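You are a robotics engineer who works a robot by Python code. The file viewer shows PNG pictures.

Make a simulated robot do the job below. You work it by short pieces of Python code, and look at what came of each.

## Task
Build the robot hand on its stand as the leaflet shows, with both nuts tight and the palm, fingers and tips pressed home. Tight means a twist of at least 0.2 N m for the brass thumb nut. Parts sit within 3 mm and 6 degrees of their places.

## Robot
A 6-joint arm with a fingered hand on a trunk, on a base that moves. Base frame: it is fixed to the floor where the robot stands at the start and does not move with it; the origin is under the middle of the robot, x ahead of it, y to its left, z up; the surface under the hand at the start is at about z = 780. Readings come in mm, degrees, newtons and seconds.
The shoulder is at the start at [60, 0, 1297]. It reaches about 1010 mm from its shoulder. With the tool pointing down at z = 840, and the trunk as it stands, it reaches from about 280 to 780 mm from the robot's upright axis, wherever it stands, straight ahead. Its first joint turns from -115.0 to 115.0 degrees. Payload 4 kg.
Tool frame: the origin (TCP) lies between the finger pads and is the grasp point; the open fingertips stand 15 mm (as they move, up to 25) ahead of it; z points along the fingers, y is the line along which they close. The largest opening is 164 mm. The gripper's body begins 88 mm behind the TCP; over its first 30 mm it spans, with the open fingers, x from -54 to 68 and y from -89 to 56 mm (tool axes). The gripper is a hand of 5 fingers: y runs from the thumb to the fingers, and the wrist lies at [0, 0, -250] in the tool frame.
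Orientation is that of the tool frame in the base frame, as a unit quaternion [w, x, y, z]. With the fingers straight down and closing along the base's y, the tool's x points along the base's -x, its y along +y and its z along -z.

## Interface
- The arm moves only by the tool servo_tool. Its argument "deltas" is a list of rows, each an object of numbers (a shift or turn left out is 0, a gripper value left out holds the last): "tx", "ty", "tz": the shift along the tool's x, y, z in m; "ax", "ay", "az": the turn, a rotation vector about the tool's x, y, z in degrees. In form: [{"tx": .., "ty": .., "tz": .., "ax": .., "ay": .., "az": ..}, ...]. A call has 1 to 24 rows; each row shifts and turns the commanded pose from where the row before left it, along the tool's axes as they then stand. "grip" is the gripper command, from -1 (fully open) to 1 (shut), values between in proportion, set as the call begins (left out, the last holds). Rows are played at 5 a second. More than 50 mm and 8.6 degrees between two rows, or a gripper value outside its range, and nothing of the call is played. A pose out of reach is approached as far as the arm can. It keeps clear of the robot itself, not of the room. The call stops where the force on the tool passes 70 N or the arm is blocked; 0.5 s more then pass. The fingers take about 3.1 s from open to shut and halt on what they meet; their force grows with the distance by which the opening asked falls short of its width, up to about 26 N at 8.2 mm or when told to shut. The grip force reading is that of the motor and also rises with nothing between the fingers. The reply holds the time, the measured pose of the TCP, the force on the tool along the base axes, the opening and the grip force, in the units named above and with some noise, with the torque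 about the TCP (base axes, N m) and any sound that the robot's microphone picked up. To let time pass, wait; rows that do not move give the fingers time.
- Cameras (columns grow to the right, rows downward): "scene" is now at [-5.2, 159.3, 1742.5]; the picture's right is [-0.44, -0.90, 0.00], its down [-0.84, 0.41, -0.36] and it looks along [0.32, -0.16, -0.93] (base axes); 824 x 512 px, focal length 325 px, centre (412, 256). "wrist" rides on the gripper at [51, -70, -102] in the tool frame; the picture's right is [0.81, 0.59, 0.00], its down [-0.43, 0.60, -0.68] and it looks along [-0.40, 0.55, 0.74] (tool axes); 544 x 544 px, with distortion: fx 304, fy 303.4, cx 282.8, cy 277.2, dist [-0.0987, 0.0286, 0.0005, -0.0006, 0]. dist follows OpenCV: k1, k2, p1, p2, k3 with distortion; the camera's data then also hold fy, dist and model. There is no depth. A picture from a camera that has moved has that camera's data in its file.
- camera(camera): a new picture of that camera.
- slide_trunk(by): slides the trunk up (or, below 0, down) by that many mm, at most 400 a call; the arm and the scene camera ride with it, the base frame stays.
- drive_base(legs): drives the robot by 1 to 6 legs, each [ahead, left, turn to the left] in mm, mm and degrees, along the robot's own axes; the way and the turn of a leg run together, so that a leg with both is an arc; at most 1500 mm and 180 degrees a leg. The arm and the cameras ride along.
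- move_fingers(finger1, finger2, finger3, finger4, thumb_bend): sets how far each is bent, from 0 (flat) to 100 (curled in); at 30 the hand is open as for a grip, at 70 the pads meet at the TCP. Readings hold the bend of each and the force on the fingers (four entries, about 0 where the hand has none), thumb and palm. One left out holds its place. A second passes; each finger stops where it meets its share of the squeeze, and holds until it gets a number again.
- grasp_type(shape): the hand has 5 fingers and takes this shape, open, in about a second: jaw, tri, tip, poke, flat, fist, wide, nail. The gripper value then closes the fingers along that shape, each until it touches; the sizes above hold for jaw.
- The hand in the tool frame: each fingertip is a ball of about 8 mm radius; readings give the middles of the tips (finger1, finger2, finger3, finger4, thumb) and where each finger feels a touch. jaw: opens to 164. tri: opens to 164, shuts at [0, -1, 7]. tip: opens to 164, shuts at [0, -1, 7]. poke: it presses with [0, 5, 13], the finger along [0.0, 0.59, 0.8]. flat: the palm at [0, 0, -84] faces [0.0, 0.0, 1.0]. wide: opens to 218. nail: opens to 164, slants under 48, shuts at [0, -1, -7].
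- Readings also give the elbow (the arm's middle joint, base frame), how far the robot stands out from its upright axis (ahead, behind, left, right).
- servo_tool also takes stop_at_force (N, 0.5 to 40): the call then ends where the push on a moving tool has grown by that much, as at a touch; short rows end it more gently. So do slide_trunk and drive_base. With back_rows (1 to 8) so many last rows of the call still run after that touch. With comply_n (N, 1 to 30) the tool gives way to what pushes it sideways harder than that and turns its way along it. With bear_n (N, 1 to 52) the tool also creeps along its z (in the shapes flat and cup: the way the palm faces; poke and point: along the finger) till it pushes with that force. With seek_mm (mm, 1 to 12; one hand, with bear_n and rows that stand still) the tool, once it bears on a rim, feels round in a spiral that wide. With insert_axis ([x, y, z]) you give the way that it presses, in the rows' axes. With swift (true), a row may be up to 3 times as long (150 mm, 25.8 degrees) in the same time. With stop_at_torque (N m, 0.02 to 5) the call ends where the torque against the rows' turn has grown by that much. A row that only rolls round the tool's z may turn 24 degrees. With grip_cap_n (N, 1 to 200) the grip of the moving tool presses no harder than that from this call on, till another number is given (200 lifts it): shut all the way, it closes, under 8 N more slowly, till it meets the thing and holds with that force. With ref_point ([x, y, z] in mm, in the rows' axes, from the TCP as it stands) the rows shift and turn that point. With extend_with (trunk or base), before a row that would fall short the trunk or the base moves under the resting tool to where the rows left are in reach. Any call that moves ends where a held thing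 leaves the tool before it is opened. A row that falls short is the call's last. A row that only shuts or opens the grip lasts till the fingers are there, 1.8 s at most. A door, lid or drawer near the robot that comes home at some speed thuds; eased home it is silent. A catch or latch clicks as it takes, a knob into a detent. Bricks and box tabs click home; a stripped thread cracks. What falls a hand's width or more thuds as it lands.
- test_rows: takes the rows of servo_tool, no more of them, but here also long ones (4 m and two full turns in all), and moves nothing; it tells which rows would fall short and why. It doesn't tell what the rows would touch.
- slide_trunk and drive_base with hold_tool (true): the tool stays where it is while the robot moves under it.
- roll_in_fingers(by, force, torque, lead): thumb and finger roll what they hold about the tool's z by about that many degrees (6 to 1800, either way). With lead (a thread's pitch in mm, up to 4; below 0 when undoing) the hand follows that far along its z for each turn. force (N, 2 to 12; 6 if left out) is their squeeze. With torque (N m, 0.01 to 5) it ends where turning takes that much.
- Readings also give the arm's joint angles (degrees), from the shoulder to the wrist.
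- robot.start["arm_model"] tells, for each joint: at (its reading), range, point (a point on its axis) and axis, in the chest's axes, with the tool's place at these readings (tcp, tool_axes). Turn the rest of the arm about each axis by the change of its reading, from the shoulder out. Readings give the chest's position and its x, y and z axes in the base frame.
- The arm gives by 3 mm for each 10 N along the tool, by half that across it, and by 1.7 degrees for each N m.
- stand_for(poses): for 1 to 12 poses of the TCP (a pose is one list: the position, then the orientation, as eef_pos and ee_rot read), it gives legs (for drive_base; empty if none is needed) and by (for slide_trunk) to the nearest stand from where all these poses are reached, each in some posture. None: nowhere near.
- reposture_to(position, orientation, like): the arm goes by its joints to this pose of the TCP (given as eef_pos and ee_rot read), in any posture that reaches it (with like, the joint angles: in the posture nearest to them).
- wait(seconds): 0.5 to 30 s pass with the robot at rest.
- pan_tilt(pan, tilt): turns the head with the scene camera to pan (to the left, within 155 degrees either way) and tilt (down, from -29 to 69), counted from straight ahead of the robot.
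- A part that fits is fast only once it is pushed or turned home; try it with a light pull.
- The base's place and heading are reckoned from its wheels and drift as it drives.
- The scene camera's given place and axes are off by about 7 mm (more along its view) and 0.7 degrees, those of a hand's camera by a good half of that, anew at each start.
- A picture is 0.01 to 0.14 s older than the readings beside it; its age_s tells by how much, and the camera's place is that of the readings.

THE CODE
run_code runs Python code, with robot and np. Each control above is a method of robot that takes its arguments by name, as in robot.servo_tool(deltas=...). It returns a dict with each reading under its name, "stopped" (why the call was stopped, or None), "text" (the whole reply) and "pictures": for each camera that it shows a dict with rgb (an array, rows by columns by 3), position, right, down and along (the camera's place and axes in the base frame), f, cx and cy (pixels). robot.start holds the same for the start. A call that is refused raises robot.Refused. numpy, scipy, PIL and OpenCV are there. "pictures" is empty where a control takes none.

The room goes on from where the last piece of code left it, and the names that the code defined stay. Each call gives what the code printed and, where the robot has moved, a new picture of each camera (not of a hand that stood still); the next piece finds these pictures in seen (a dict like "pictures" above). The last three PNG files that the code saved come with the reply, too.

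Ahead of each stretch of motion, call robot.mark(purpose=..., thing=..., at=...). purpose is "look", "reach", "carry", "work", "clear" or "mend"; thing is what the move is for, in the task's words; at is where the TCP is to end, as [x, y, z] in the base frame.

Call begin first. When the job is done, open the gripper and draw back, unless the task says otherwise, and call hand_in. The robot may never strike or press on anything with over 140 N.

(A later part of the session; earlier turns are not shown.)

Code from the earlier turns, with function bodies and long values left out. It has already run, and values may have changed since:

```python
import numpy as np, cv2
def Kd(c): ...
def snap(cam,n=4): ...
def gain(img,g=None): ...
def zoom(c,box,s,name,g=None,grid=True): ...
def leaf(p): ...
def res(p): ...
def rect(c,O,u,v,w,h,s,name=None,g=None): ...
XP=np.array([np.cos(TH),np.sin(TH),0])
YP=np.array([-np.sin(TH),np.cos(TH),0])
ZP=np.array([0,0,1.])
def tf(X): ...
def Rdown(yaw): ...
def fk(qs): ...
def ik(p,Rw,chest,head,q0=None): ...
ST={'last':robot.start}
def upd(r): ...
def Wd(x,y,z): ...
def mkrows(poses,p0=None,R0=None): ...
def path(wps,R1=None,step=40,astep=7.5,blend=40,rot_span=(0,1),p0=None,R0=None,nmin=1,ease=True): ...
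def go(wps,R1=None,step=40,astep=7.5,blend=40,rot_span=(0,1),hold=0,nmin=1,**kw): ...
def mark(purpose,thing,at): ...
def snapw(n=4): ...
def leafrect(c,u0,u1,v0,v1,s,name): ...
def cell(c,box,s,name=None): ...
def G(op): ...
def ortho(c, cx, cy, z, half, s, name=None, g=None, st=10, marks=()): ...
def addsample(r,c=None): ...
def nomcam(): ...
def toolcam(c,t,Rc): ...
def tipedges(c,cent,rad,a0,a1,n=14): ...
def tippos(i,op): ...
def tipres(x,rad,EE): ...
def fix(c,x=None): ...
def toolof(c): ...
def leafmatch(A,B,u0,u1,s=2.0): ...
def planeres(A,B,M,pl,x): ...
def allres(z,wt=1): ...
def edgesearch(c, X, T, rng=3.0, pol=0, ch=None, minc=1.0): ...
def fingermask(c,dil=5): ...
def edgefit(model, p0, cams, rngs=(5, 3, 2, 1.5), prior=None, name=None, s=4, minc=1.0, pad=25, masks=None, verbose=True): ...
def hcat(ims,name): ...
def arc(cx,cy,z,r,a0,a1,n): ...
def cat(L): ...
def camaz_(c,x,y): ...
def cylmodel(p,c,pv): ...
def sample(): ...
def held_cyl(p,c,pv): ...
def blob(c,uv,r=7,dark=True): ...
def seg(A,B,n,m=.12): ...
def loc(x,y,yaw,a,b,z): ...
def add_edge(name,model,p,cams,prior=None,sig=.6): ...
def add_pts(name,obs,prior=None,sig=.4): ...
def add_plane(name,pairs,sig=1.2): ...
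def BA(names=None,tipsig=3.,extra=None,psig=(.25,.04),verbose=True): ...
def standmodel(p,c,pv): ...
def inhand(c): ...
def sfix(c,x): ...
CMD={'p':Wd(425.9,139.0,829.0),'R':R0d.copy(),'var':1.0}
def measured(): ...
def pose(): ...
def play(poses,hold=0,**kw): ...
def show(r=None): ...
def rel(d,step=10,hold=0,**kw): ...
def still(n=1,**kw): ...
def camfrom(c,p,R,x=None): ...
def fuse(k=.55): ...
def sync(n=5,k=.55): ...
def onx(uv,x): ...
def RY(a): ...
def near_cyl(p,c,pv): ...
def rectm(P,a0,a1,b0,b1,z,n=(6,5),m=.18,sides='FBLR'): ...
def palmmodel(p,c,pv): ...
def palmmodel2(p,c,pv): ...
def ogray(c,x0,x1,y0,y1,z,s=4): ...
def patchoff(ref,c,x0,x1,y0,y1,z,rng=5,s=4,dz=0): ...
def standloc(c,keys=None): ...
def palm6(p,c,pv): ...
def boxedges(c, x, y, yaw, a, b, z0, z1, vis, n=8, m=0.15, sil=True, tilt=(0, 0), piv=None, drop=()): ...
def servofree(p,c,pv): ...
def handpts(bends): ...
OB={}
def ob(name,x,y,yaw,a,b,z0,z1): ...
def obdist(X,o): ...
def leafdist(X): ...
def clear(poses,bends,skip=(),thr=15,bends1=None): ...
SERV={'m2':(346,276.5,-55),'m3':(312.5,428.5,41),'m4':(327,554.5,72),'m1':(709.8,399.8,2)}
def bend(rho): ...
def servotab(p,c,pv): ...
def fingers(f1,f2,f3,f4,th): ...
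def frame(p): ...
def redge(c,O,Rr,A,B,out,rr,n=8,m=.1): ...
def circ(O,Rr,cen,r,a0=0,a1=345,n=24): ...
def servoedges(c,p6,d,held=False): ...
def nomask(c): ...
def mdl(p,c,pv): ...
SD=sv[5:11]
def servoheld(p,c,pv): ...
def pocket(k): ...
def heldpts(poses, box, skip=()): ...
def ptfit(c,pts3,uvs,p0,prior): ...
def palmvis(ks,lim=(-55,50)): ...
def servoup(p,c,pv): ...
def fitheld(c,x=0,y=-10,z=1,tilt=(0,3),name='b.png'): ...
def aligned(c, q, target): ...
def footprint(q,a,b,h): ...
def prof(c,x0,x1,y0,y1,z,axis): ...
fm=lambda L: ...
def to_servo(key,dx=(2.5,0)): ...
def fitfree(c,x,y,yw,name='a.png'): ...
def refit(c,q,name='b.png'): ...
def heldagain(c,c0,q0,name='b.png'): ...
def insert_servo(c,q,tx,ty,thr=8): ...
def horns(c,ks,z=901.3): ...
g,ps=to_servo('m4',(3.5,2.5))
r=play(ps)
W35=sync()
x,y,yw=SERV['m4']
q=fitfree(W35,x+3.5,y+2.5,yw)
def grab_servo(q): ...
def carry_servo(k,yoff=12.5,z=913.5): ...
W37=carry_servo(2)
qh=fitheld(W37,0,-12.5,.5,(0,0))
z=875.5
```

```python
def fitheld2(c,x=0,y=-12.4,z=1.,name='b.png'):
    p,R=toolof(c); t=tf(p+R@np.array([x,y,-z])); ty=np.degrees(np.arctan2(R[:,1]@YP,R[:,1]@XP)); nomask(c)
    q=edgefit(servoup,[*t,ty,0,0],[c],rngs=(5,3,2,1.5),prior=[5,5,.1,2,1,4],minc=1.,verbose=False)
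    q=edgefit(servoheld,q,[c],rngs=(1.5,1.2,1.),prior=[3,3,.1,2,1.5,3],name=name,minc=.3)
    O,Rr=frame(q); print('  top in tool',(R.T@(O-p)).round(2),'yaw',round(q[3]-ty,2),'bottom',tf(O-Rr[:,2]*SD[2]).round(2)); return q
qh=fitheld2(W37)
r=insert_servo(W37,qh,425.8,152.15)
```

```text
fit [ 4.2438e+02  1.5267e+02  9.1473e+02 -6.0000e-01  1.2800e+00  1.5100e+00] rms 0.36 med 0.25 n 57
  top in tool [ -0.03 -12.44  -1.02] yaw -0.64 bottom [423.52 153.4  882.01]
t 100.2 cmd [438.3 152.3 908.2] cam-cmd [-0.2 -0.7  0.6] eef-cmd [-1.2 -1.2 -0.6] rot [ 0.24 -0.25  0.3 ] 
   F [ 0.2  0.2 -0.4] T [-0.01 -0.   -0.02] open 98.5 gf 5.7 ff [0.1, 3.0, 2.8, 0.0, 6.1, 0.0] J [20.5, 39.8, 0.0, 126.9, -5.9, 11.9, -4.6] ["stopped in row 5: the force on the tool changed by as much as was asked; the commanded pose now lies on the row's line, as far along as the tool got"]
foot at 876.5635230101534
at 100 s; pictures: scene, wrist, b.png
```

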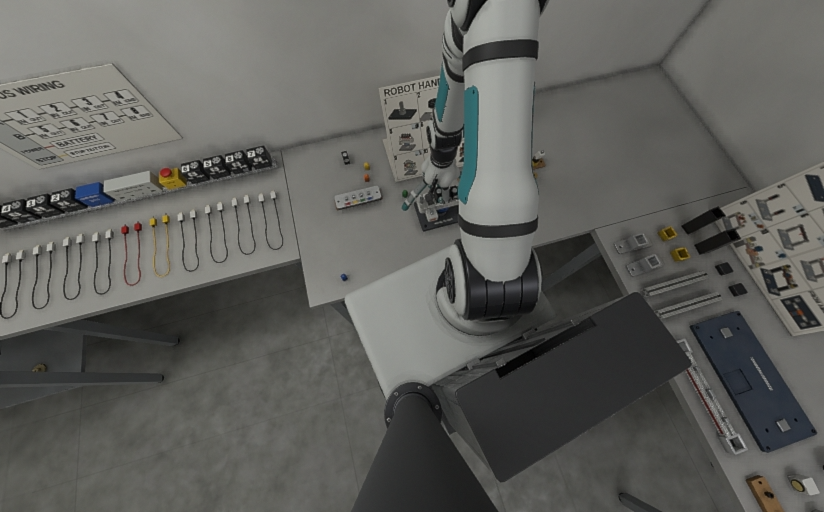

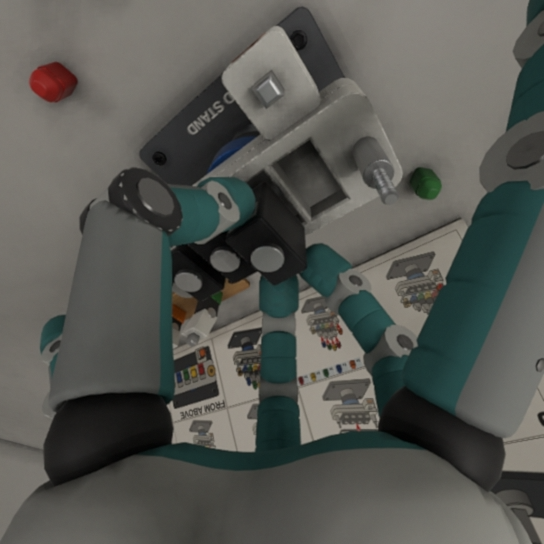

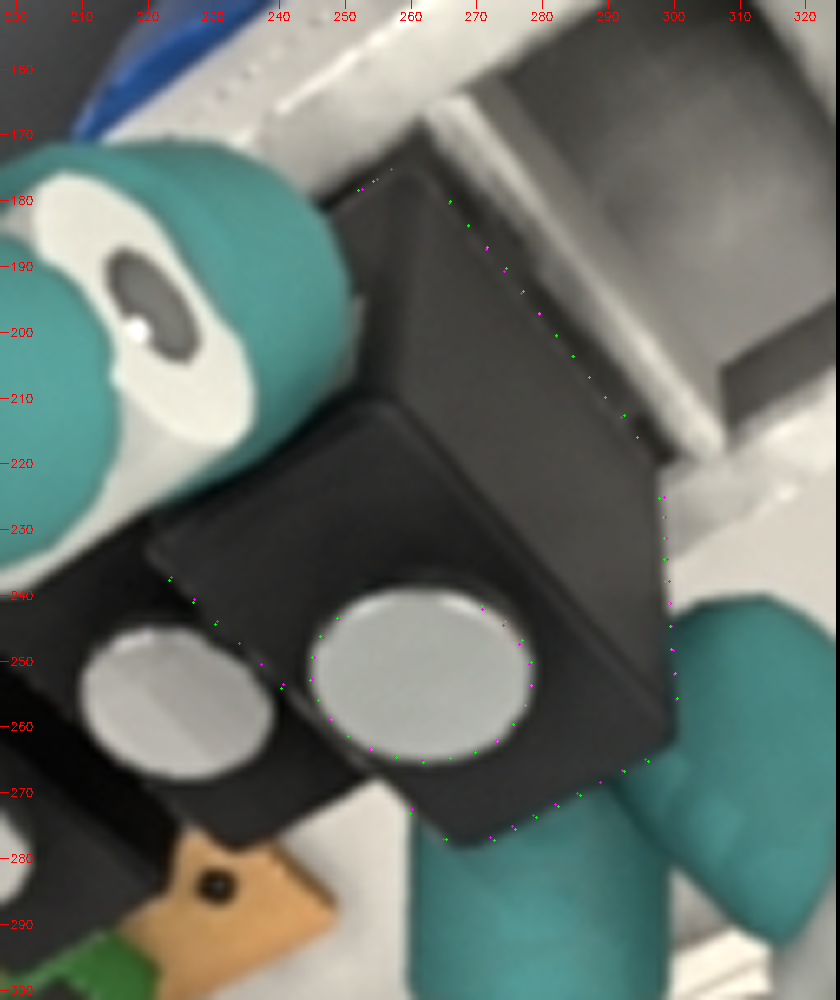

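```python
print(ST['last']['bend'],ST['last']['fingertips'],ST['last']['touch'])
W38=nomask(sync(n=10,k=.3)); qh=fitheld(W38,0,-8.5,1.5,(0,3))
z=875.5; print(fm(prof(W38,415,435,158,192,z,0))); print(fm(prof(W38,398,455,170,184,z,1))); print(footprint(qh,*SD[:3]).round(1))
ortho(W38,426,165,876.5,(26,32),16,'a.png',st=5,g=3,marks=[footprint(qh,*SD[:3])]);
```

```text
[0.0, 65.0, 65.0, 0.0, 58.0] [[111.2, -35.9, -10.8], [10.4, 14.2, 6.9], [-11.1, 15.3, 6.4], [-112.3, -35.8, -10.8], [-0.1, -31.0, 5.3]] [None, [10.1, 7.5, 6.9], [-8.8, 9.1, 7.7], None, [-0.3, -25.7, 6.4]]
fit [ 4.2855e+02  1.5254e+02  9.1073e+02  3.0200e+00 -6.9000e-01 -1.7700e+00] rms 0.29 med 0.15 n 55
fit [ 4.2798e+02  1.5300e+02  9.1145e+02  2.7900e+00 -6.1000e-01 -1.4500e+00] rms 0.29 med 0.18 n 59
  top in tool [ 1.01 -9.99 -3.47] yaw 2.23 bottom [428.81 152.65 878.72]
[(163.75, 29.0), (165.5, 25.0), (167.0, -25.0), (188.0, 41.0)]
[(402.0, 44.0), (409.25, -46.0), (438.0, -33.0), (444.0, 40.0), (445.75, 20.0)]
[[444.8 163.  879. ]
 [445.7 143.9 879.2]
 [412.9 142.3 878.4]
 [411.9 161.4 878.2]]
at 100 s; pictures: b.png, a.png
```

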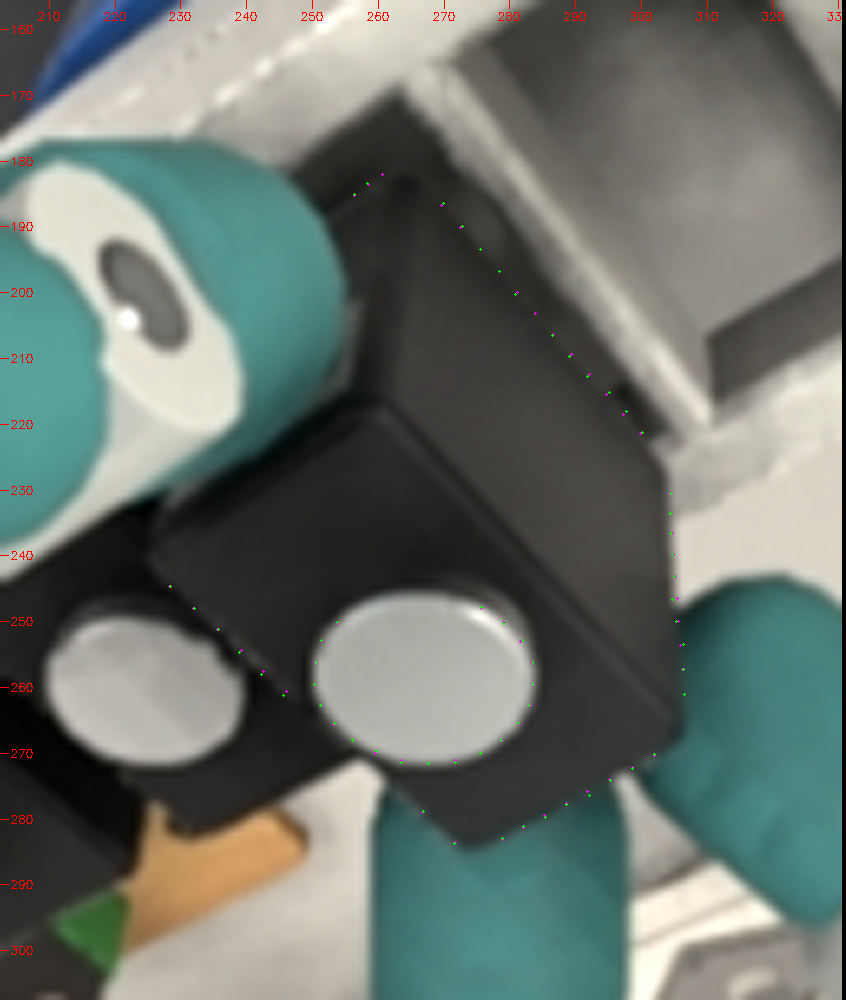

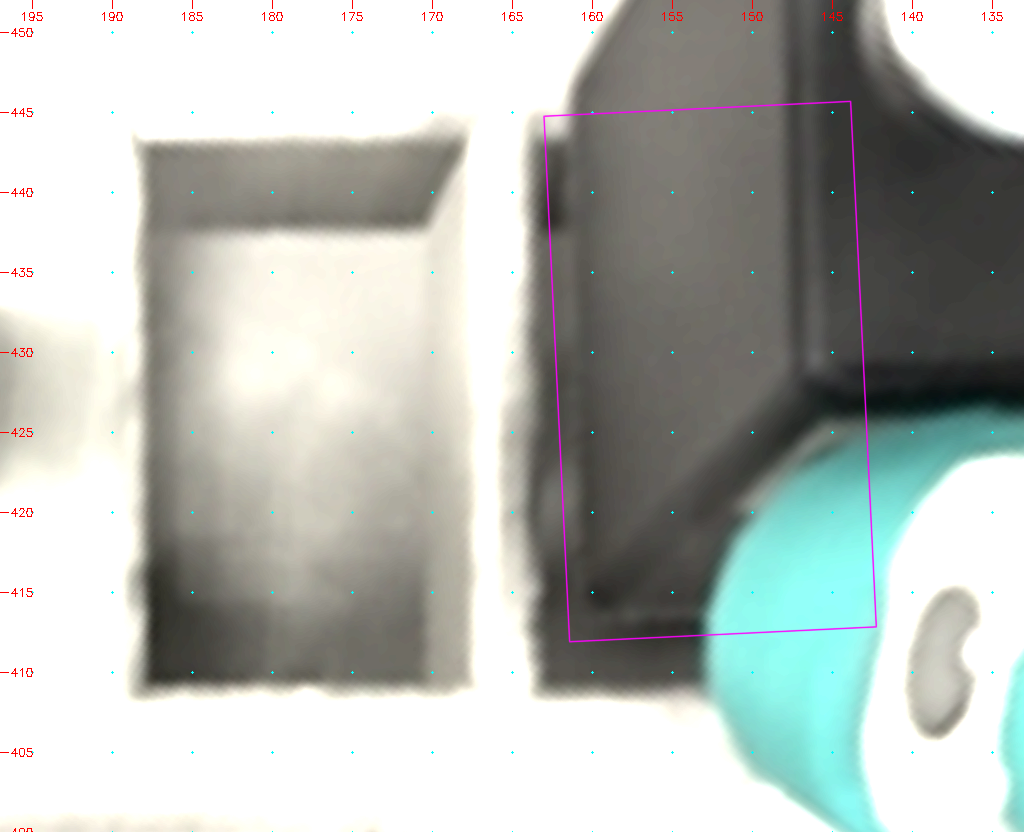

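```python
q0=np.array([429.6-.5,152.05+.2,877.2+32.7,1.8,-.4,-.9])
pa,Ra=aligned(W38,q0,[426.6,152.75,877.4+32.7,0,0,0])
r=play([(pa,Ra)],hold=1); show(r)
W39=nomask(sync(n=10,k=.3)); qh=heldagain(W39,W38,q0); print(qh.round(2))
z=875.5; print(fm(prof(W39,415,435,158,192,z,0))); print(fm(prof(W39,398,455,170,184,z,1))); print(footprint(qh,*SD[:3]).round(1))
ortho(W39,426,165,876.5,(26,32),16,'a.png',st=5,g=3,marks=[footprint(qh,*SD[:3])]);
```

```text
t 101.2 cmd [435.5 152.2 908.3] cam-cmd [ 1.5 -0.9  0.8] eef-cmd [ 0.  -2.3 -0.4] rot [-0.12  0.17 -0.12] 
   F [1.4 0.4 0.9] T [-0.01 -0.06 -0.02] open 98.5 gf 8.1 ff [0.1, 5.6, 4.4, 0.0, 7.2, 0.0] J [20.9, 39.9, 0.0, 126.6, -2.9, 12.8, -6.3] []
[ 4.2683e+02  1.5227e+02  9.1016e+02  4.0000e-02  5.0000e-02 -4.0000e-02]
[(163.0, 27.0), (164.75, 26.0), (166.5, -20.0), (187.25, 39.0)]
[(400.25, 42.0), (407.5, -50.0), (436.5, -33.0), (442.25, 40.0), (444.0, 27.0), (450.25, -14.0)]
[[443.3 161.9 877.4]
 [443.3 142.7 877.4]
 [410.4 142.7 877.4]
 [410.4 161.9 877.4]]
at 101 s; pictures: scene, wrist, a.png
```

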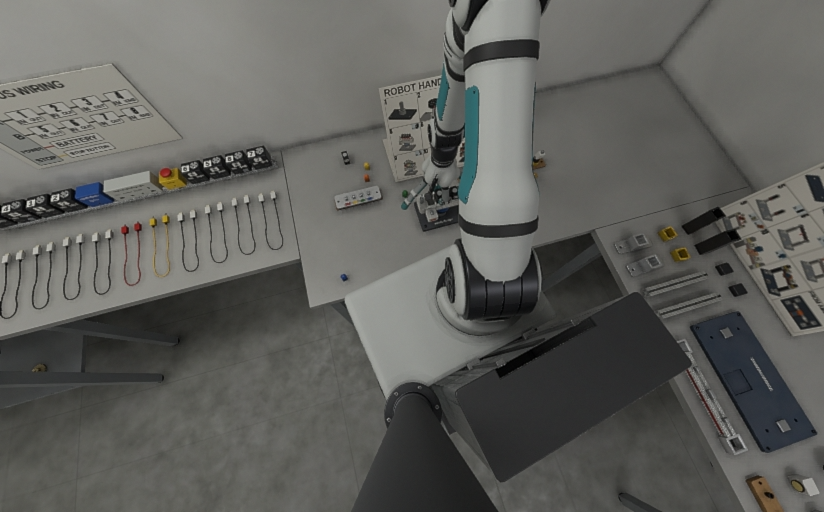

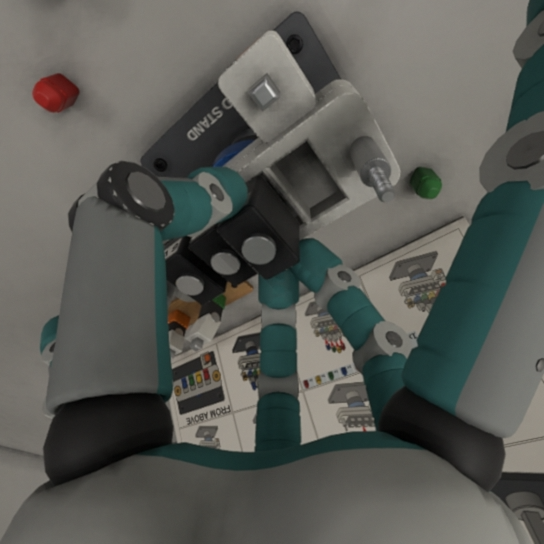

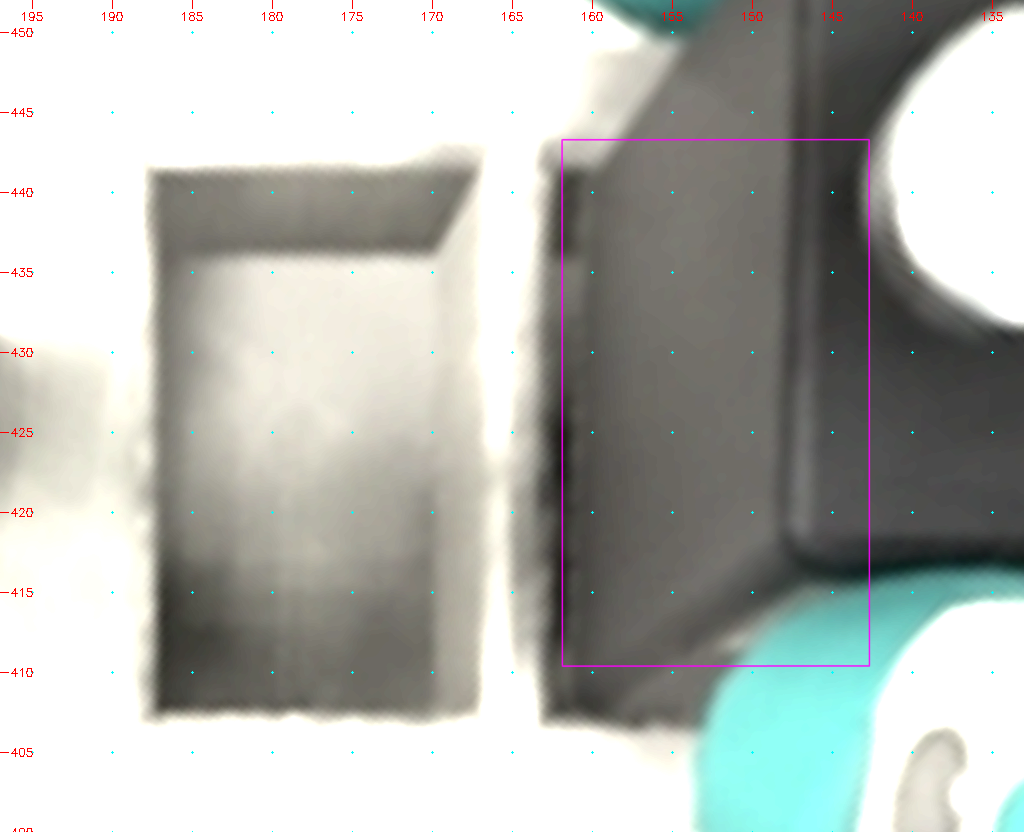

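```python
print(ST['last']['bend'],ST['last']['fingertips'],ST['last']['touch'])
p,R=toolof(W39); t=tf(p+R@np.array([0,-13.5,-2])); 
q=edgefit(servoup,[*t,0,0,-2],[W39],rngs=(6,4,3,2,1.5),prior=[5,5,1.,3,2,4],minc=1.,name='a.png'); print(footprint(q,*SD[:3]).round(1))
q2=edgefit(servoheld,q,[W39],rngs=(1.5,1.2,1.),prior=[3,3,.5,2,1.5,3],name='b.png',minc=.3); print(footprint(q2,*SD[:3]).round(1))
```

```text
[0.0, 68.0, 68.0, 0.0, 57.0] [[111.2, -35.9, -10.8], [7.0, 8.8, 7.0], [-6.7, 8.3, 6.2], [-112.3, -35.8, -10.8], [-0.4, -36.4, 7.4]] [None, [7.2, 3.7, 8.4], [-6.5, 4.0, 6.8], None, [0.1, -30.9, 7.6]]
fit [420.65 152.65 911.03   0.94  -1.7   -4.1 ] rms 0.34 med 0.19 n 56
[[439.2 161.6 879.3]
 [439.5 142.4 879.8]
 [406.7 141.8 877.5]
 [406.4 161.  876.9]]
fit [420.5  152.78 911.2    1.49  -1.69  -3.55] rms 0.3 med 0.19 n 51
[[438.7 161.8 879.2]
 [439.2 142.7 879.8]
 [406.4 141.8 877.8]
 [405.9 161.  877.2]]
at 101 s; pictures: a.png, b.png
```

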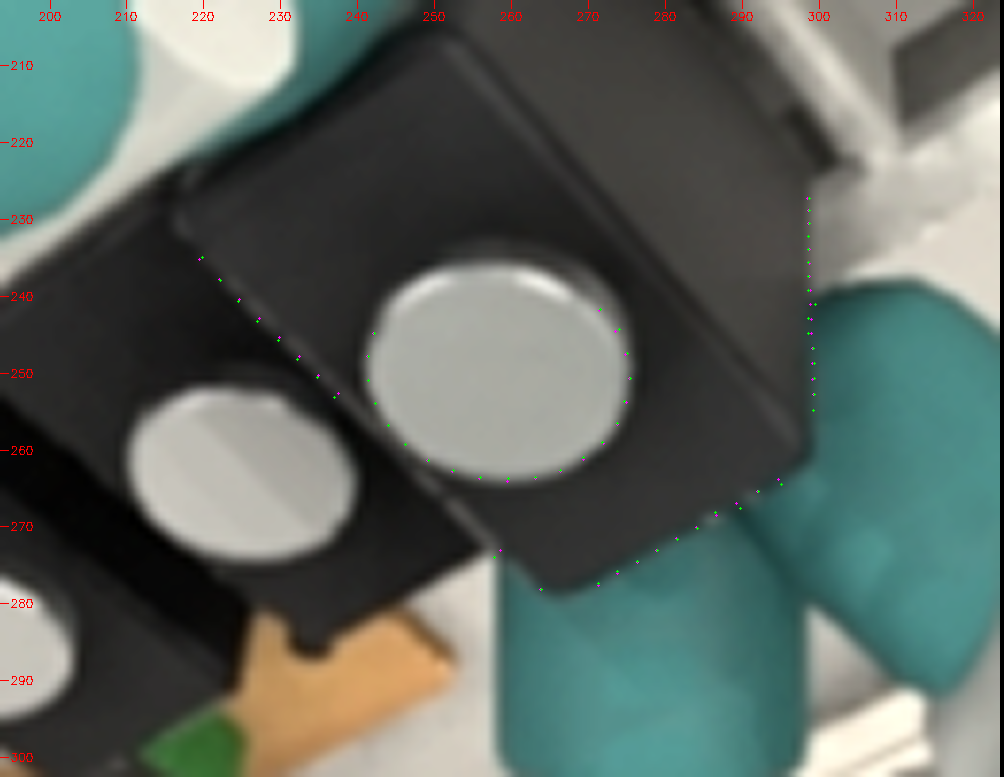

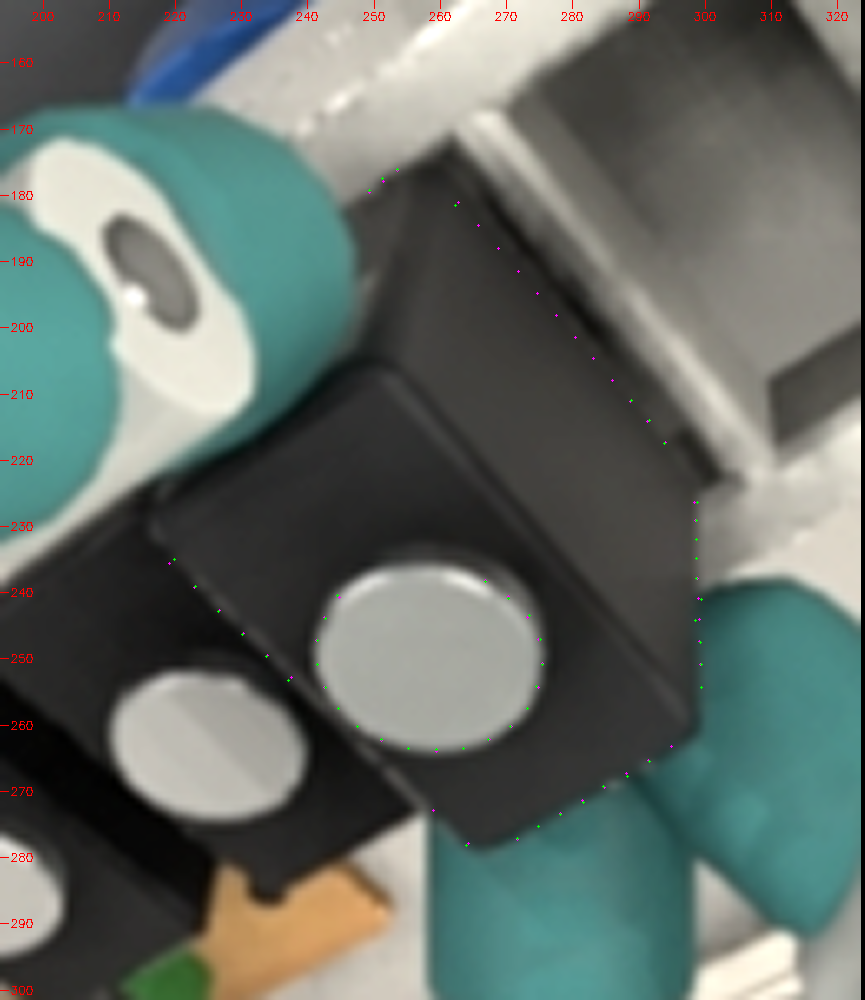

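```python
mark('mend','servo',CMD['p']+Wd(2.2,0,-10))
r=rel((2.2,.2,2.2),hold=2); print(r['bend'],r['fingertips'])
W40=nomask(sync(n=10,k=.3))
p,R=toolof(W40); t=tf(p+R@np.array([0,-13.5,-2])); 
q=edgefit(servoup,[*t,0,0,-2],[W40],rngs=(6,4,3,2,1.5),prior=[5,5,1.,3,2,4],minc=1.); print(footprint(q,*SD[:3]).round(1))
q2=edgefit(servoheld,q,[W40],rngs=(1.5,1.2,1.),prior=[3,3,.5,2,1.5,3],name='b.png',minc=.3); print(footprint(q2,*SD[:3]).round(1))
z=875.5; print(fm(prof(W40,415,435,158,192,z,0))); print(fm(prof(W40,398,455,170,184,z,1)))
ortho(W40,426,165,878.5,(26,32),16,'a.png',st=5,g=3,marks=[footprint(q,*SD[:3])]);
```

```text
t 103.0 cmd [437.9 152.  910.6] cam-cmd [ 0.7  0.6 -0.3] eef-cmd [ 0.1  0.4 -0.5] rot [ 0.1   0.09 -0.11] 
   F [ 0.1 -0.1 -0.2] T [ 0.01 -0.04  0.01] open 98.8 gf 8.8 ff [0.1, 4.0, 4.7, 0.1, 8.7, 0.1] J [20.7, 39.7, 0.0, 126.4, -2.9, 13.3, -6.2] ['mean force: [-0.05, -0.05, -0.23]']
[0.0, 67.0, 67.0, 0.0, 58.0] [[111.2, -35.9, -10.8], [8.0, 10.2, 6.7], [-8.0, 9.6, 8.4], [-112.3, -35.8, -10.8], [-1.0, -34.5, 7.7]]
fit [ 4.2351e+02  1.5265e+02  9.1257e+02  1.4000e-01  1.0000e-01 -4.7200e+00] rms 0.32 med 0.15 n 55
[[442.6 162.3 881.3]
 [442.6 143.2 881.3]
 [409.8 143.1 878.6]
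 [409.8 162.3 878.6]]
fit [ 4.2337e+02  1.5279e+02  9.1278e+02 -1.0000e-02  2.4000e-01 -4.3000e+00] rms 0.27 med 0.14 n 55
[[442.2 162.5 881.4]
 [442.2 143.3 881.3]
 [409.4 143.3 878.9]
 [409.4 162.5 878.9]]
[(162.25, 23.0), (164.0, 23.0), (165.5, -18.0), (186.5, 37.0)]
[(401.0, 46.0), (408.25, -48.0), (437.5, -30.0), (443.0, 40.0), (445.0, 24.0), (451.25, -14.0)]
at 103 s; pictures: scene, wrist, b.png, a.png
```

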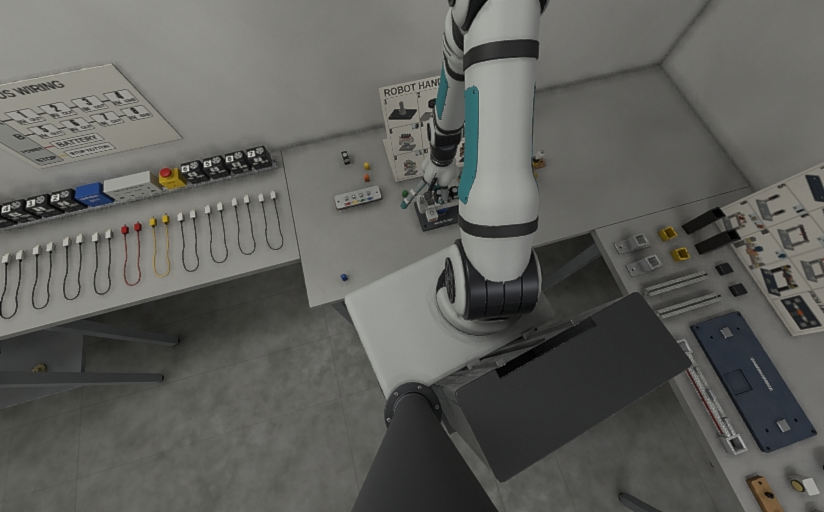

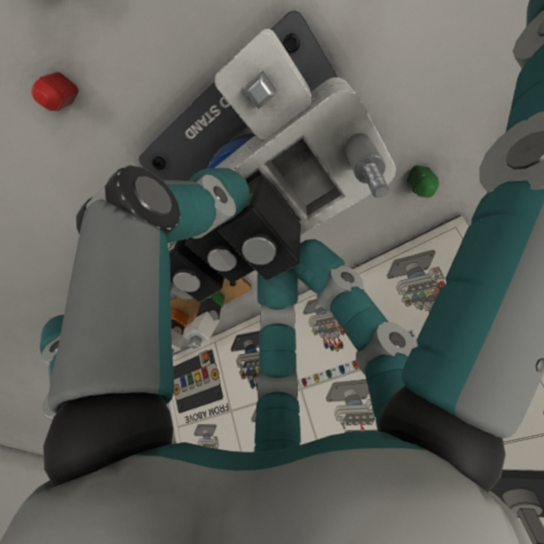

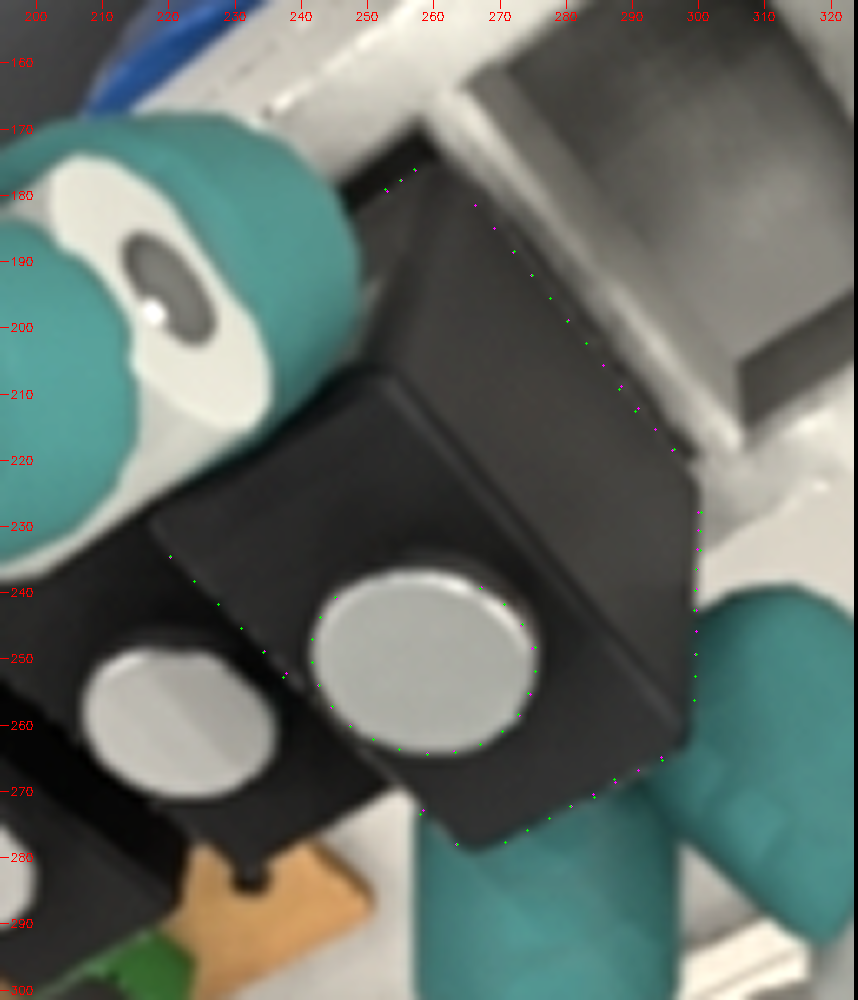

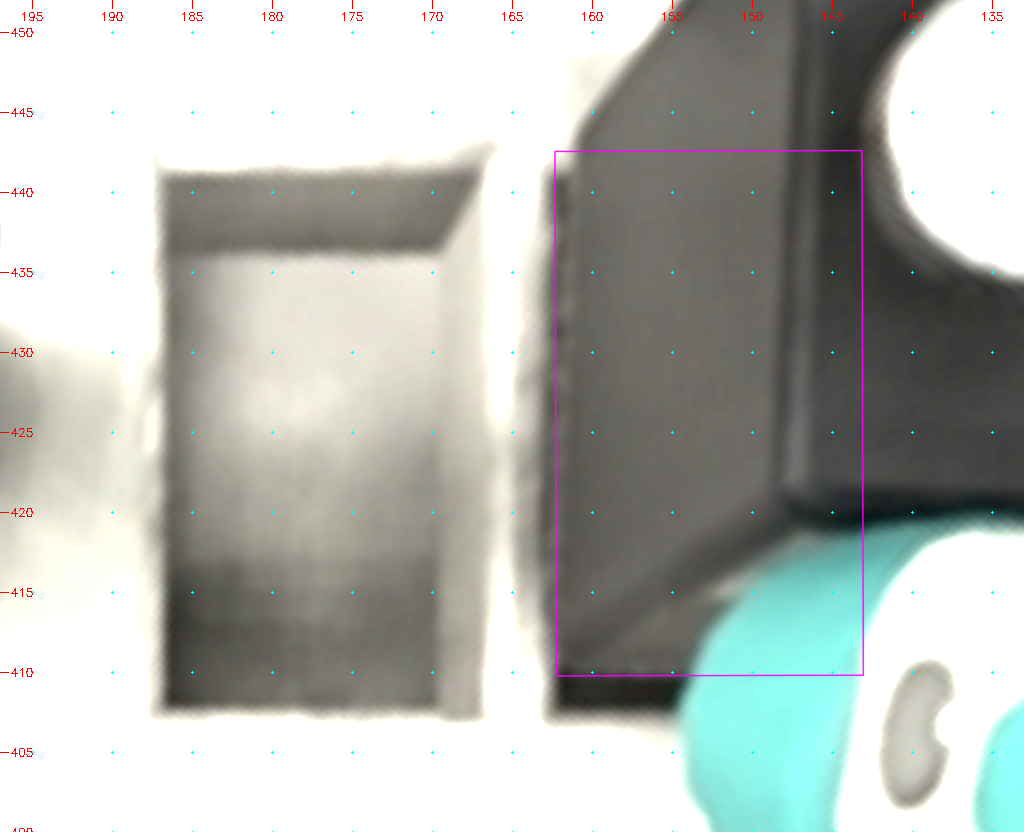

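```python
qh=(q+q2)/2
def insert_servo(c,q,tx,ty,thr=8):
    O,Rr=frame(q); zb=tf(O-Rr[:,2]*SD[2])[2]; zs=min(zb,879.)
    pa,Ra=aligned(c,q,[tx,ty,zs+SD[2],0,0,0]); n=int(np.ceil((zs-861.5)/3.3))
    r=play(path([pa],Ra,step=3,astep=2.5,ease=False)+[(pa,Ra)]+[(pa-ZP*(zs-861.5)*(i+1)/n,Ra) for i in range(n)],stop_at_force=thr); show(r)
    print('foot at',zs+CMD['p'][2]-pa[2]); return r
mark('carry','servo',CMD['p']-ZP*13)
r=insert_servo(W40,qh,425.5,151.45)
```

```text
t 104.6 cmd [439.9 150.8 906.3] cam-cmd [-1.1 -0.8  0.5] eef-cmd [-0.6 -0.  -0.5] rot [-0.15 -0.12  0.01] 
   F [ 0.1 -0.3 -0.5] T [-0.02 -0.01 -0.01] open 98.8 gf 8.1 ff [0.1, 3.6, 4.3, 0.0, 7.9, 0.0] J [20.2, 41.6, 0.0, 122.7, -5.1, 19.5, -3.6] ["stopped in row 6: the force on the tool changed by as much as was asked; the commanded pose now lies on the row's line, as far along as the tool got"]
foot at 876.8986740191358
at 105 s; pictures: scene, wrist
```

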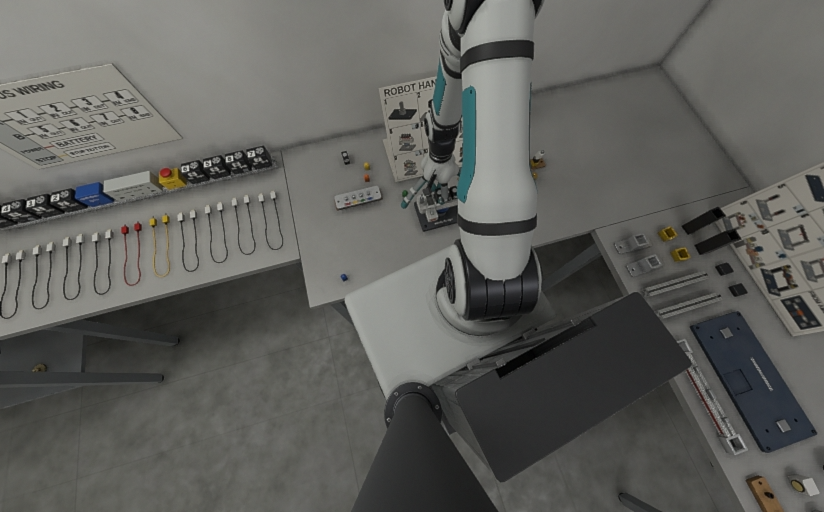

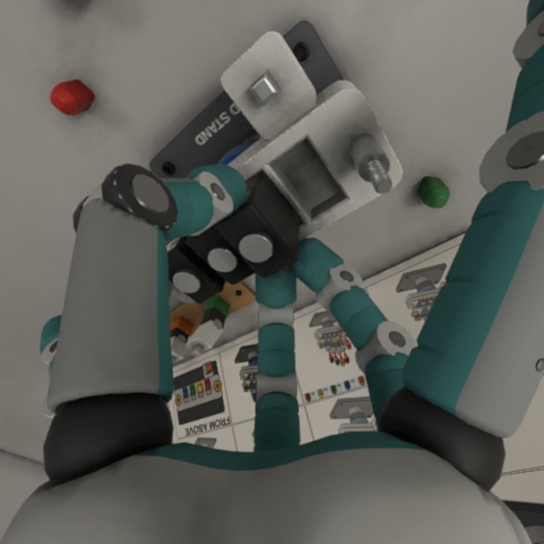

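```python
print(ST['last']['bend'],ST['last']['fingertips'],ST['last']['touch'])
W41=nomask(sync(n=12,k=.3))
q=edgefit(servoup,heldagain(W41,W40,qh),[W41],rngs=(5,4,3,2,1.5),prior=[5,5,1.,3,2,4],minc=1.); print(footprint(q,*SD[:3]).round(1))
q2=edgefit(servoheld,q,[W41],rngs=(1.5,1.2,1.),prior=[3,3,.5,2,1.5,3],name='b.png',minc=.3); print(footprint(q2,*SD[:3]).round(1))
z=875.5; print(fm(prof(W41,415,435,158,192,z,0))); print(fm(prof(W41,398,455,170,184,z,1))); horns(W41,[0,1])
ortho(W41,426,165,876,(26,32),16,'a.png',st=5,g=2.4,marks=[footprint(q,*SD[:3])]);
```

```text
[0.0, 68.0, 68.0, 0.0, 58.0] [[111.2, -35.9, -10.8], [7.2, 9.5, 7.5], [-7.8, 7.8, 6.8], [-112.3, -35.8, -10.8], [-0.2, -37.1, 7.9]] [None, [7.6, 1.6, 7.4], [-8.3, 2.8, 8.0], None, [-0.3, -31.5, 7.6]]
fit [ 4.2351e+02  1.5124e+02  9.0967e+02 -3.2000e-01  4.2000e-01 -1.7500e+00] rms 0.31 med 0.12 n 54
[[441.  161.  877.5]
 [440.9 141.8 877.4]
 [408.  142.  876.4]
 [408.1 161.2 876.5]]
fit [ 4.2344e+02  1.5136e+02  9.0993e+02 -7.3000e-01  1.6200e+00 -7.3000e-01] rms 0.31 med 0.21 n 53
[[440.4 161.7 877.7]
 [440.2 142.5 877.1]
 [407.3 142.9 876.7]
 [407.5 162.1 877.3]]
[(162.75, 32.0), (164.5, 33.0), (166.0, -27.0), (186.75, 38.0)]
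[(400.5, 49.0), (407.5, -45.0), (437.75, -28.0), (442.5, 44.0), (444.25, 20.0), (450.5, -12.0)]
horn 0 [424.1 103.2 902. ] xy at z [424.4 102.6 901.3]
horn 1 [424.5 128.2 901.8] xy at z [424.7 127.8 901.3]
at 105 s; pictures: b.png, a.png
```

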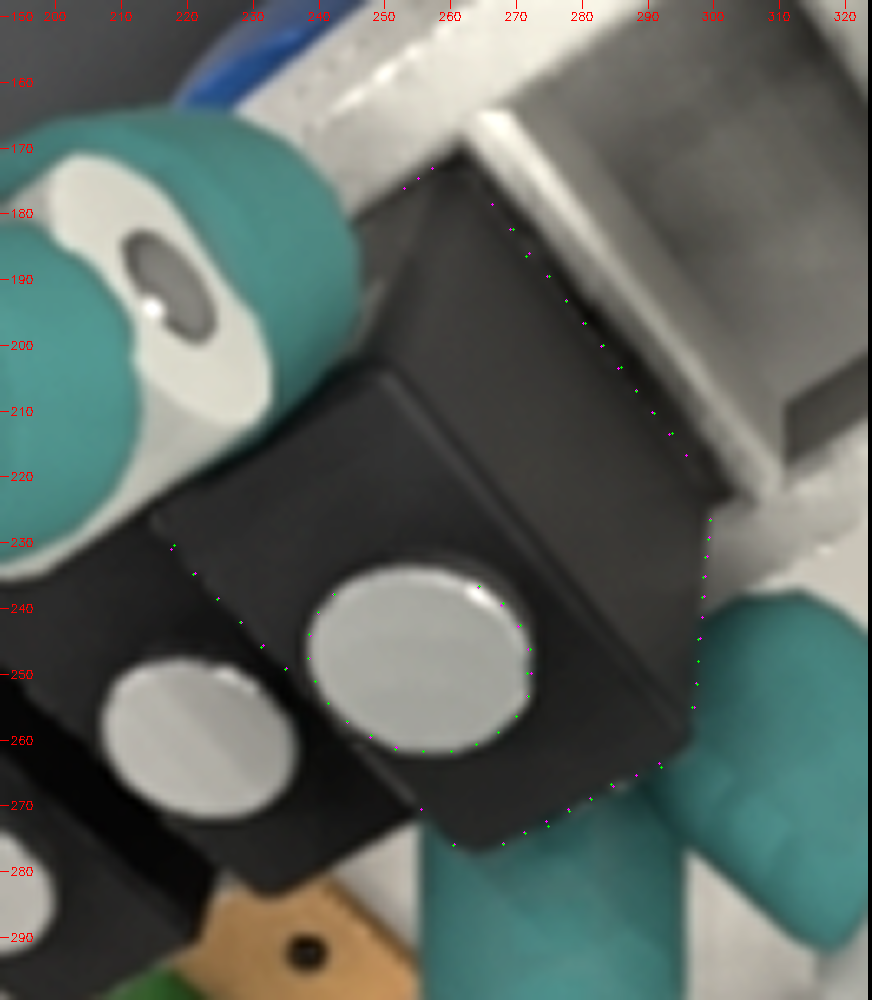

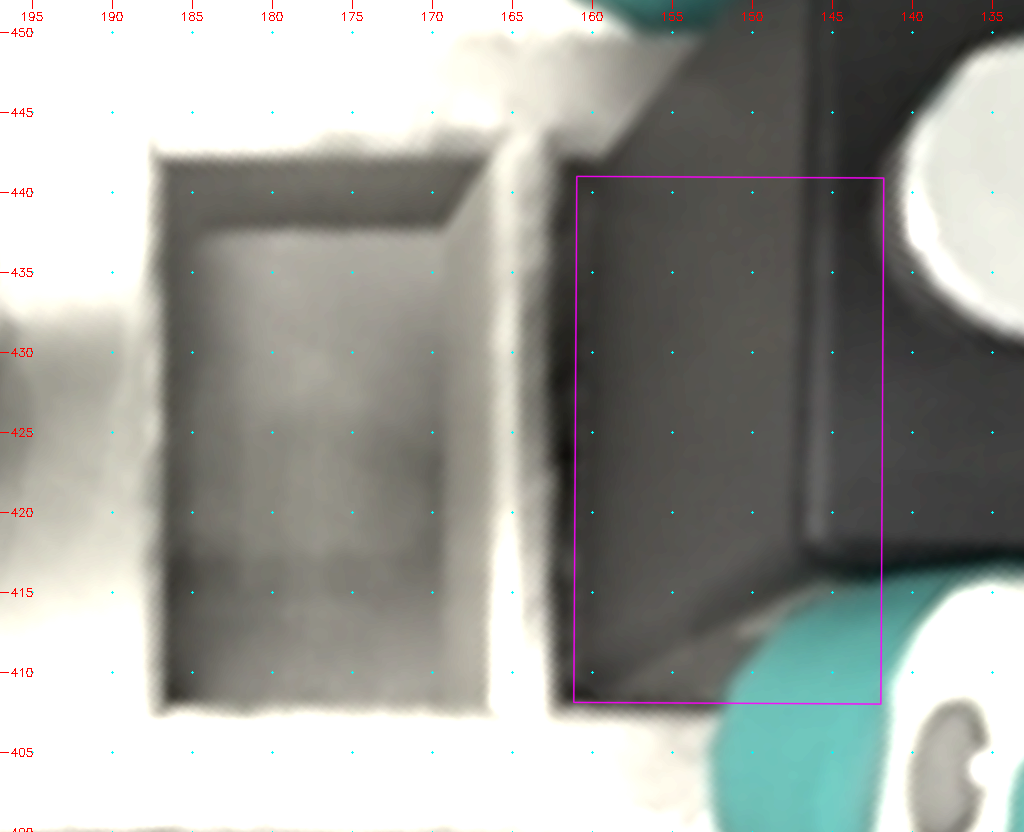

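```python
p,R=pose(); d=Wd(.7,.8,0)
r=play([(p+d+ZP*.8,R),(p+d+ZP*.8,R)]+[(p+d-ZP*3*i,R) for i in range(1,6)],stop_at_force=7); show(r); print('sank',p[2]-CMD['p'][2])
```

```text
t 106.7 cmd [440.3 151.5 897.7] cam-cmd [-0.3  0.7  0.1] eef-cmd [ 0.2  1.2 -0.1] rot [-0.06 -0.14 -0.01] 
   F [-0.6 -0.8  1.9] T [-0.01 -0.03  0.03] open 98.7 gf 8.6 ff [0.0, 3.5, 5.3, 0.0, 8.4, 0.1] J [19.9, 43.3, 0.0, 121.8, -5.4, 18.7, -3.0] ["stopped in row 7: the force on the tool changed by as much as was asked; the commanded pose now lies on the row's line, as far along as the tool got"]
sank 8.601784083141865
at 107 s; pictures: scene, wrist
```

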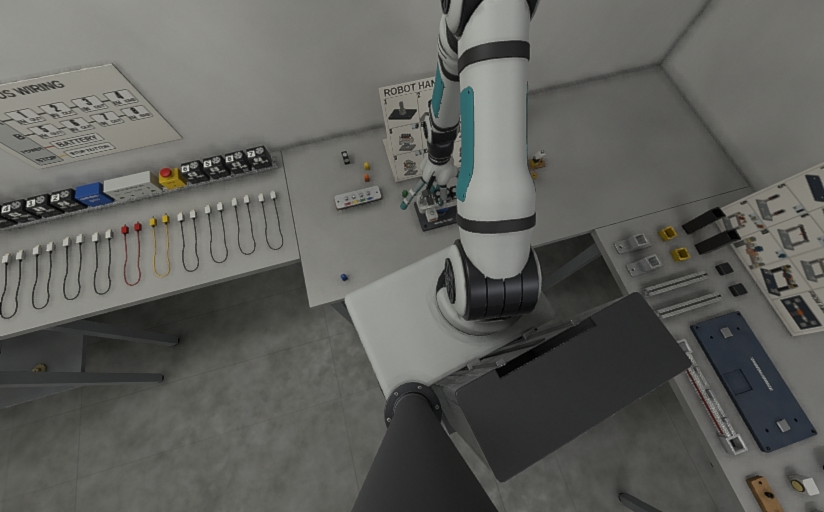

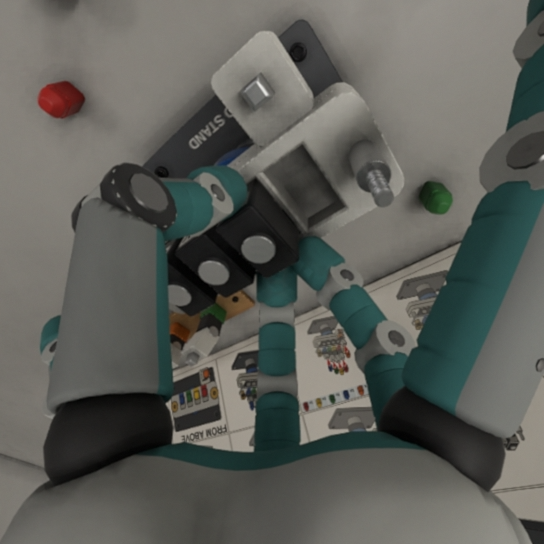

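```python
mark('clear','servo',CMD['p']+ZP*60)
r=fingers(0,62.5,62.5,0,52.5)
W42=sync(k=.3); horns(W42,[1,2])
ob('s2',*pocket(2),0,33,20,876,899)
x,y,yw=SERV['m1']; g=loc(x,y,yw,12.3,0,811); p,R=pose()
ps=path([p+ZP*62,Wd(560,400,945),g+ZP*100,g+ZP*48],RY(yw),blend=60,rot_span=(.1,.7))
a=clear([pose()]+ps,[0,62,62,0,52],thr=25); print(len(ps),a,clear([ps[-1],(g,ps[-1][1])],[0,62,62,0,52],thr=30)); print(robot.test_rows(deltas=mkrows(ps+[(g,ps[-1][1])]))['text'])
```

```text
t 108.0 cmd [440.3 151.5 897.7] cam-cmd [-0.3  0.9 -0.2] eef-cmd [ 0.3  1.5 -0.4] rot [-0.08 -0.11  0.02] 
   F [-0.2 -0.2  0.2] T [ 0.01 -0.02  0.02] open 98.8 gf 0.2 ff [0.0, 0.0, 0.0, 0.1, 0.0, 0.0] J [20.0, 43.3, 0.0, 121.8, -5.3, 18.6, -3.1] ['mean force: [-0.24, -0.09, 0.34]']
    [0.0, 62.0, 62.0, 0.0, 52.0] [[111.2, -35.9, -10.8], [14.3, 19.8, 6.1], [-15.2, 19.0, 7.2], [-112.3, -35.8, -10.8], [-0.4, -45.3, 5.9]] None
horn 1 [423.8 127.7 903.1] xy at z [424.7 126.2 901.3]
horn 2 [424.4 152.1 903.2] xy at z [425.2 151.1 901.3]
15 {'palm': (7.8, 'f2.2', [440.0, 152.0, 898.0]), 'tblock': (15.9, 'f5.2', [440.0, 152.0, 898.0]), 'postL': (24.3, 'f1.1', [440.0, 152.0, 898.0]), 'postR': (10.5, 'f4.1', [440.0, 152.0, 898.0]), 's0': (20.6, 'f3.2', [440.0, 152.0, 902.0]), 's1': (8.8, 'f3.2', [440.0, 152.0, 898.0]), 's2': (4.4, 'f5.2', [440.0, 152.0, 902.0])} {'leaflet': (25.8, 'f4.2', [722.0, 400.0, 811.0]), 'm1': (7.6, 'f5.2', [722.0, 400.0, 811.0])}
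every row is in reach
fingertips at the last pose, as now bent (base frame): [[765.0, 378.0, 821.0], [805.0, 273.0, 804.0], [800.0, 244.0, 803.0], [731.0, 156.0, 821.0], [739.0, 268.0, 804.0]]
at 108 s; pictures: scene, wrist
```

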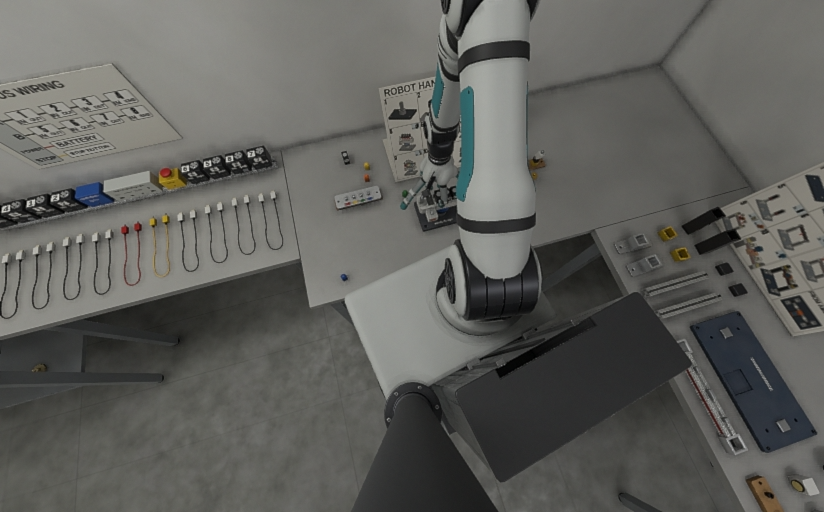

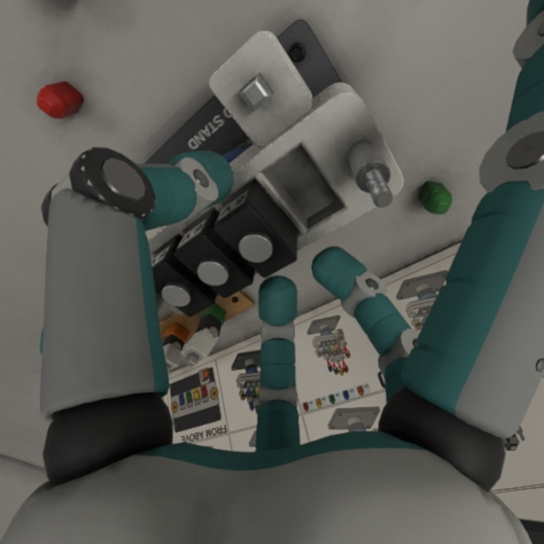

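```python
mark('reach','servo',g)
r=play(ps); show(r)
W43=sync(); q=fitfree(W43,x,y,yw)
```

```text
t 111.9 cmd [722.1 400.2 859. ] cam-cmd [ 0.8  0.6 -0.6] eef-cmd [-0.  -1.2  0. ] rot [ 0.06 -0.02  0.34] 
   F [ 0.6 -0.1  0.8] T [-0.02 -0.    0.02] open 98.8 gf 0.1 ff [0.0, 0.0, 0.1, 0.0, 0.0, 0.0] J [-4.1, 77.8, 0.0, 51.2, 0.1, 50.9, 12.8] []
fit [711.46 396.97   3.24] rms 0.37 med 0.3 n 70
at 112 s; pictures: scene, wrist, a.png
```

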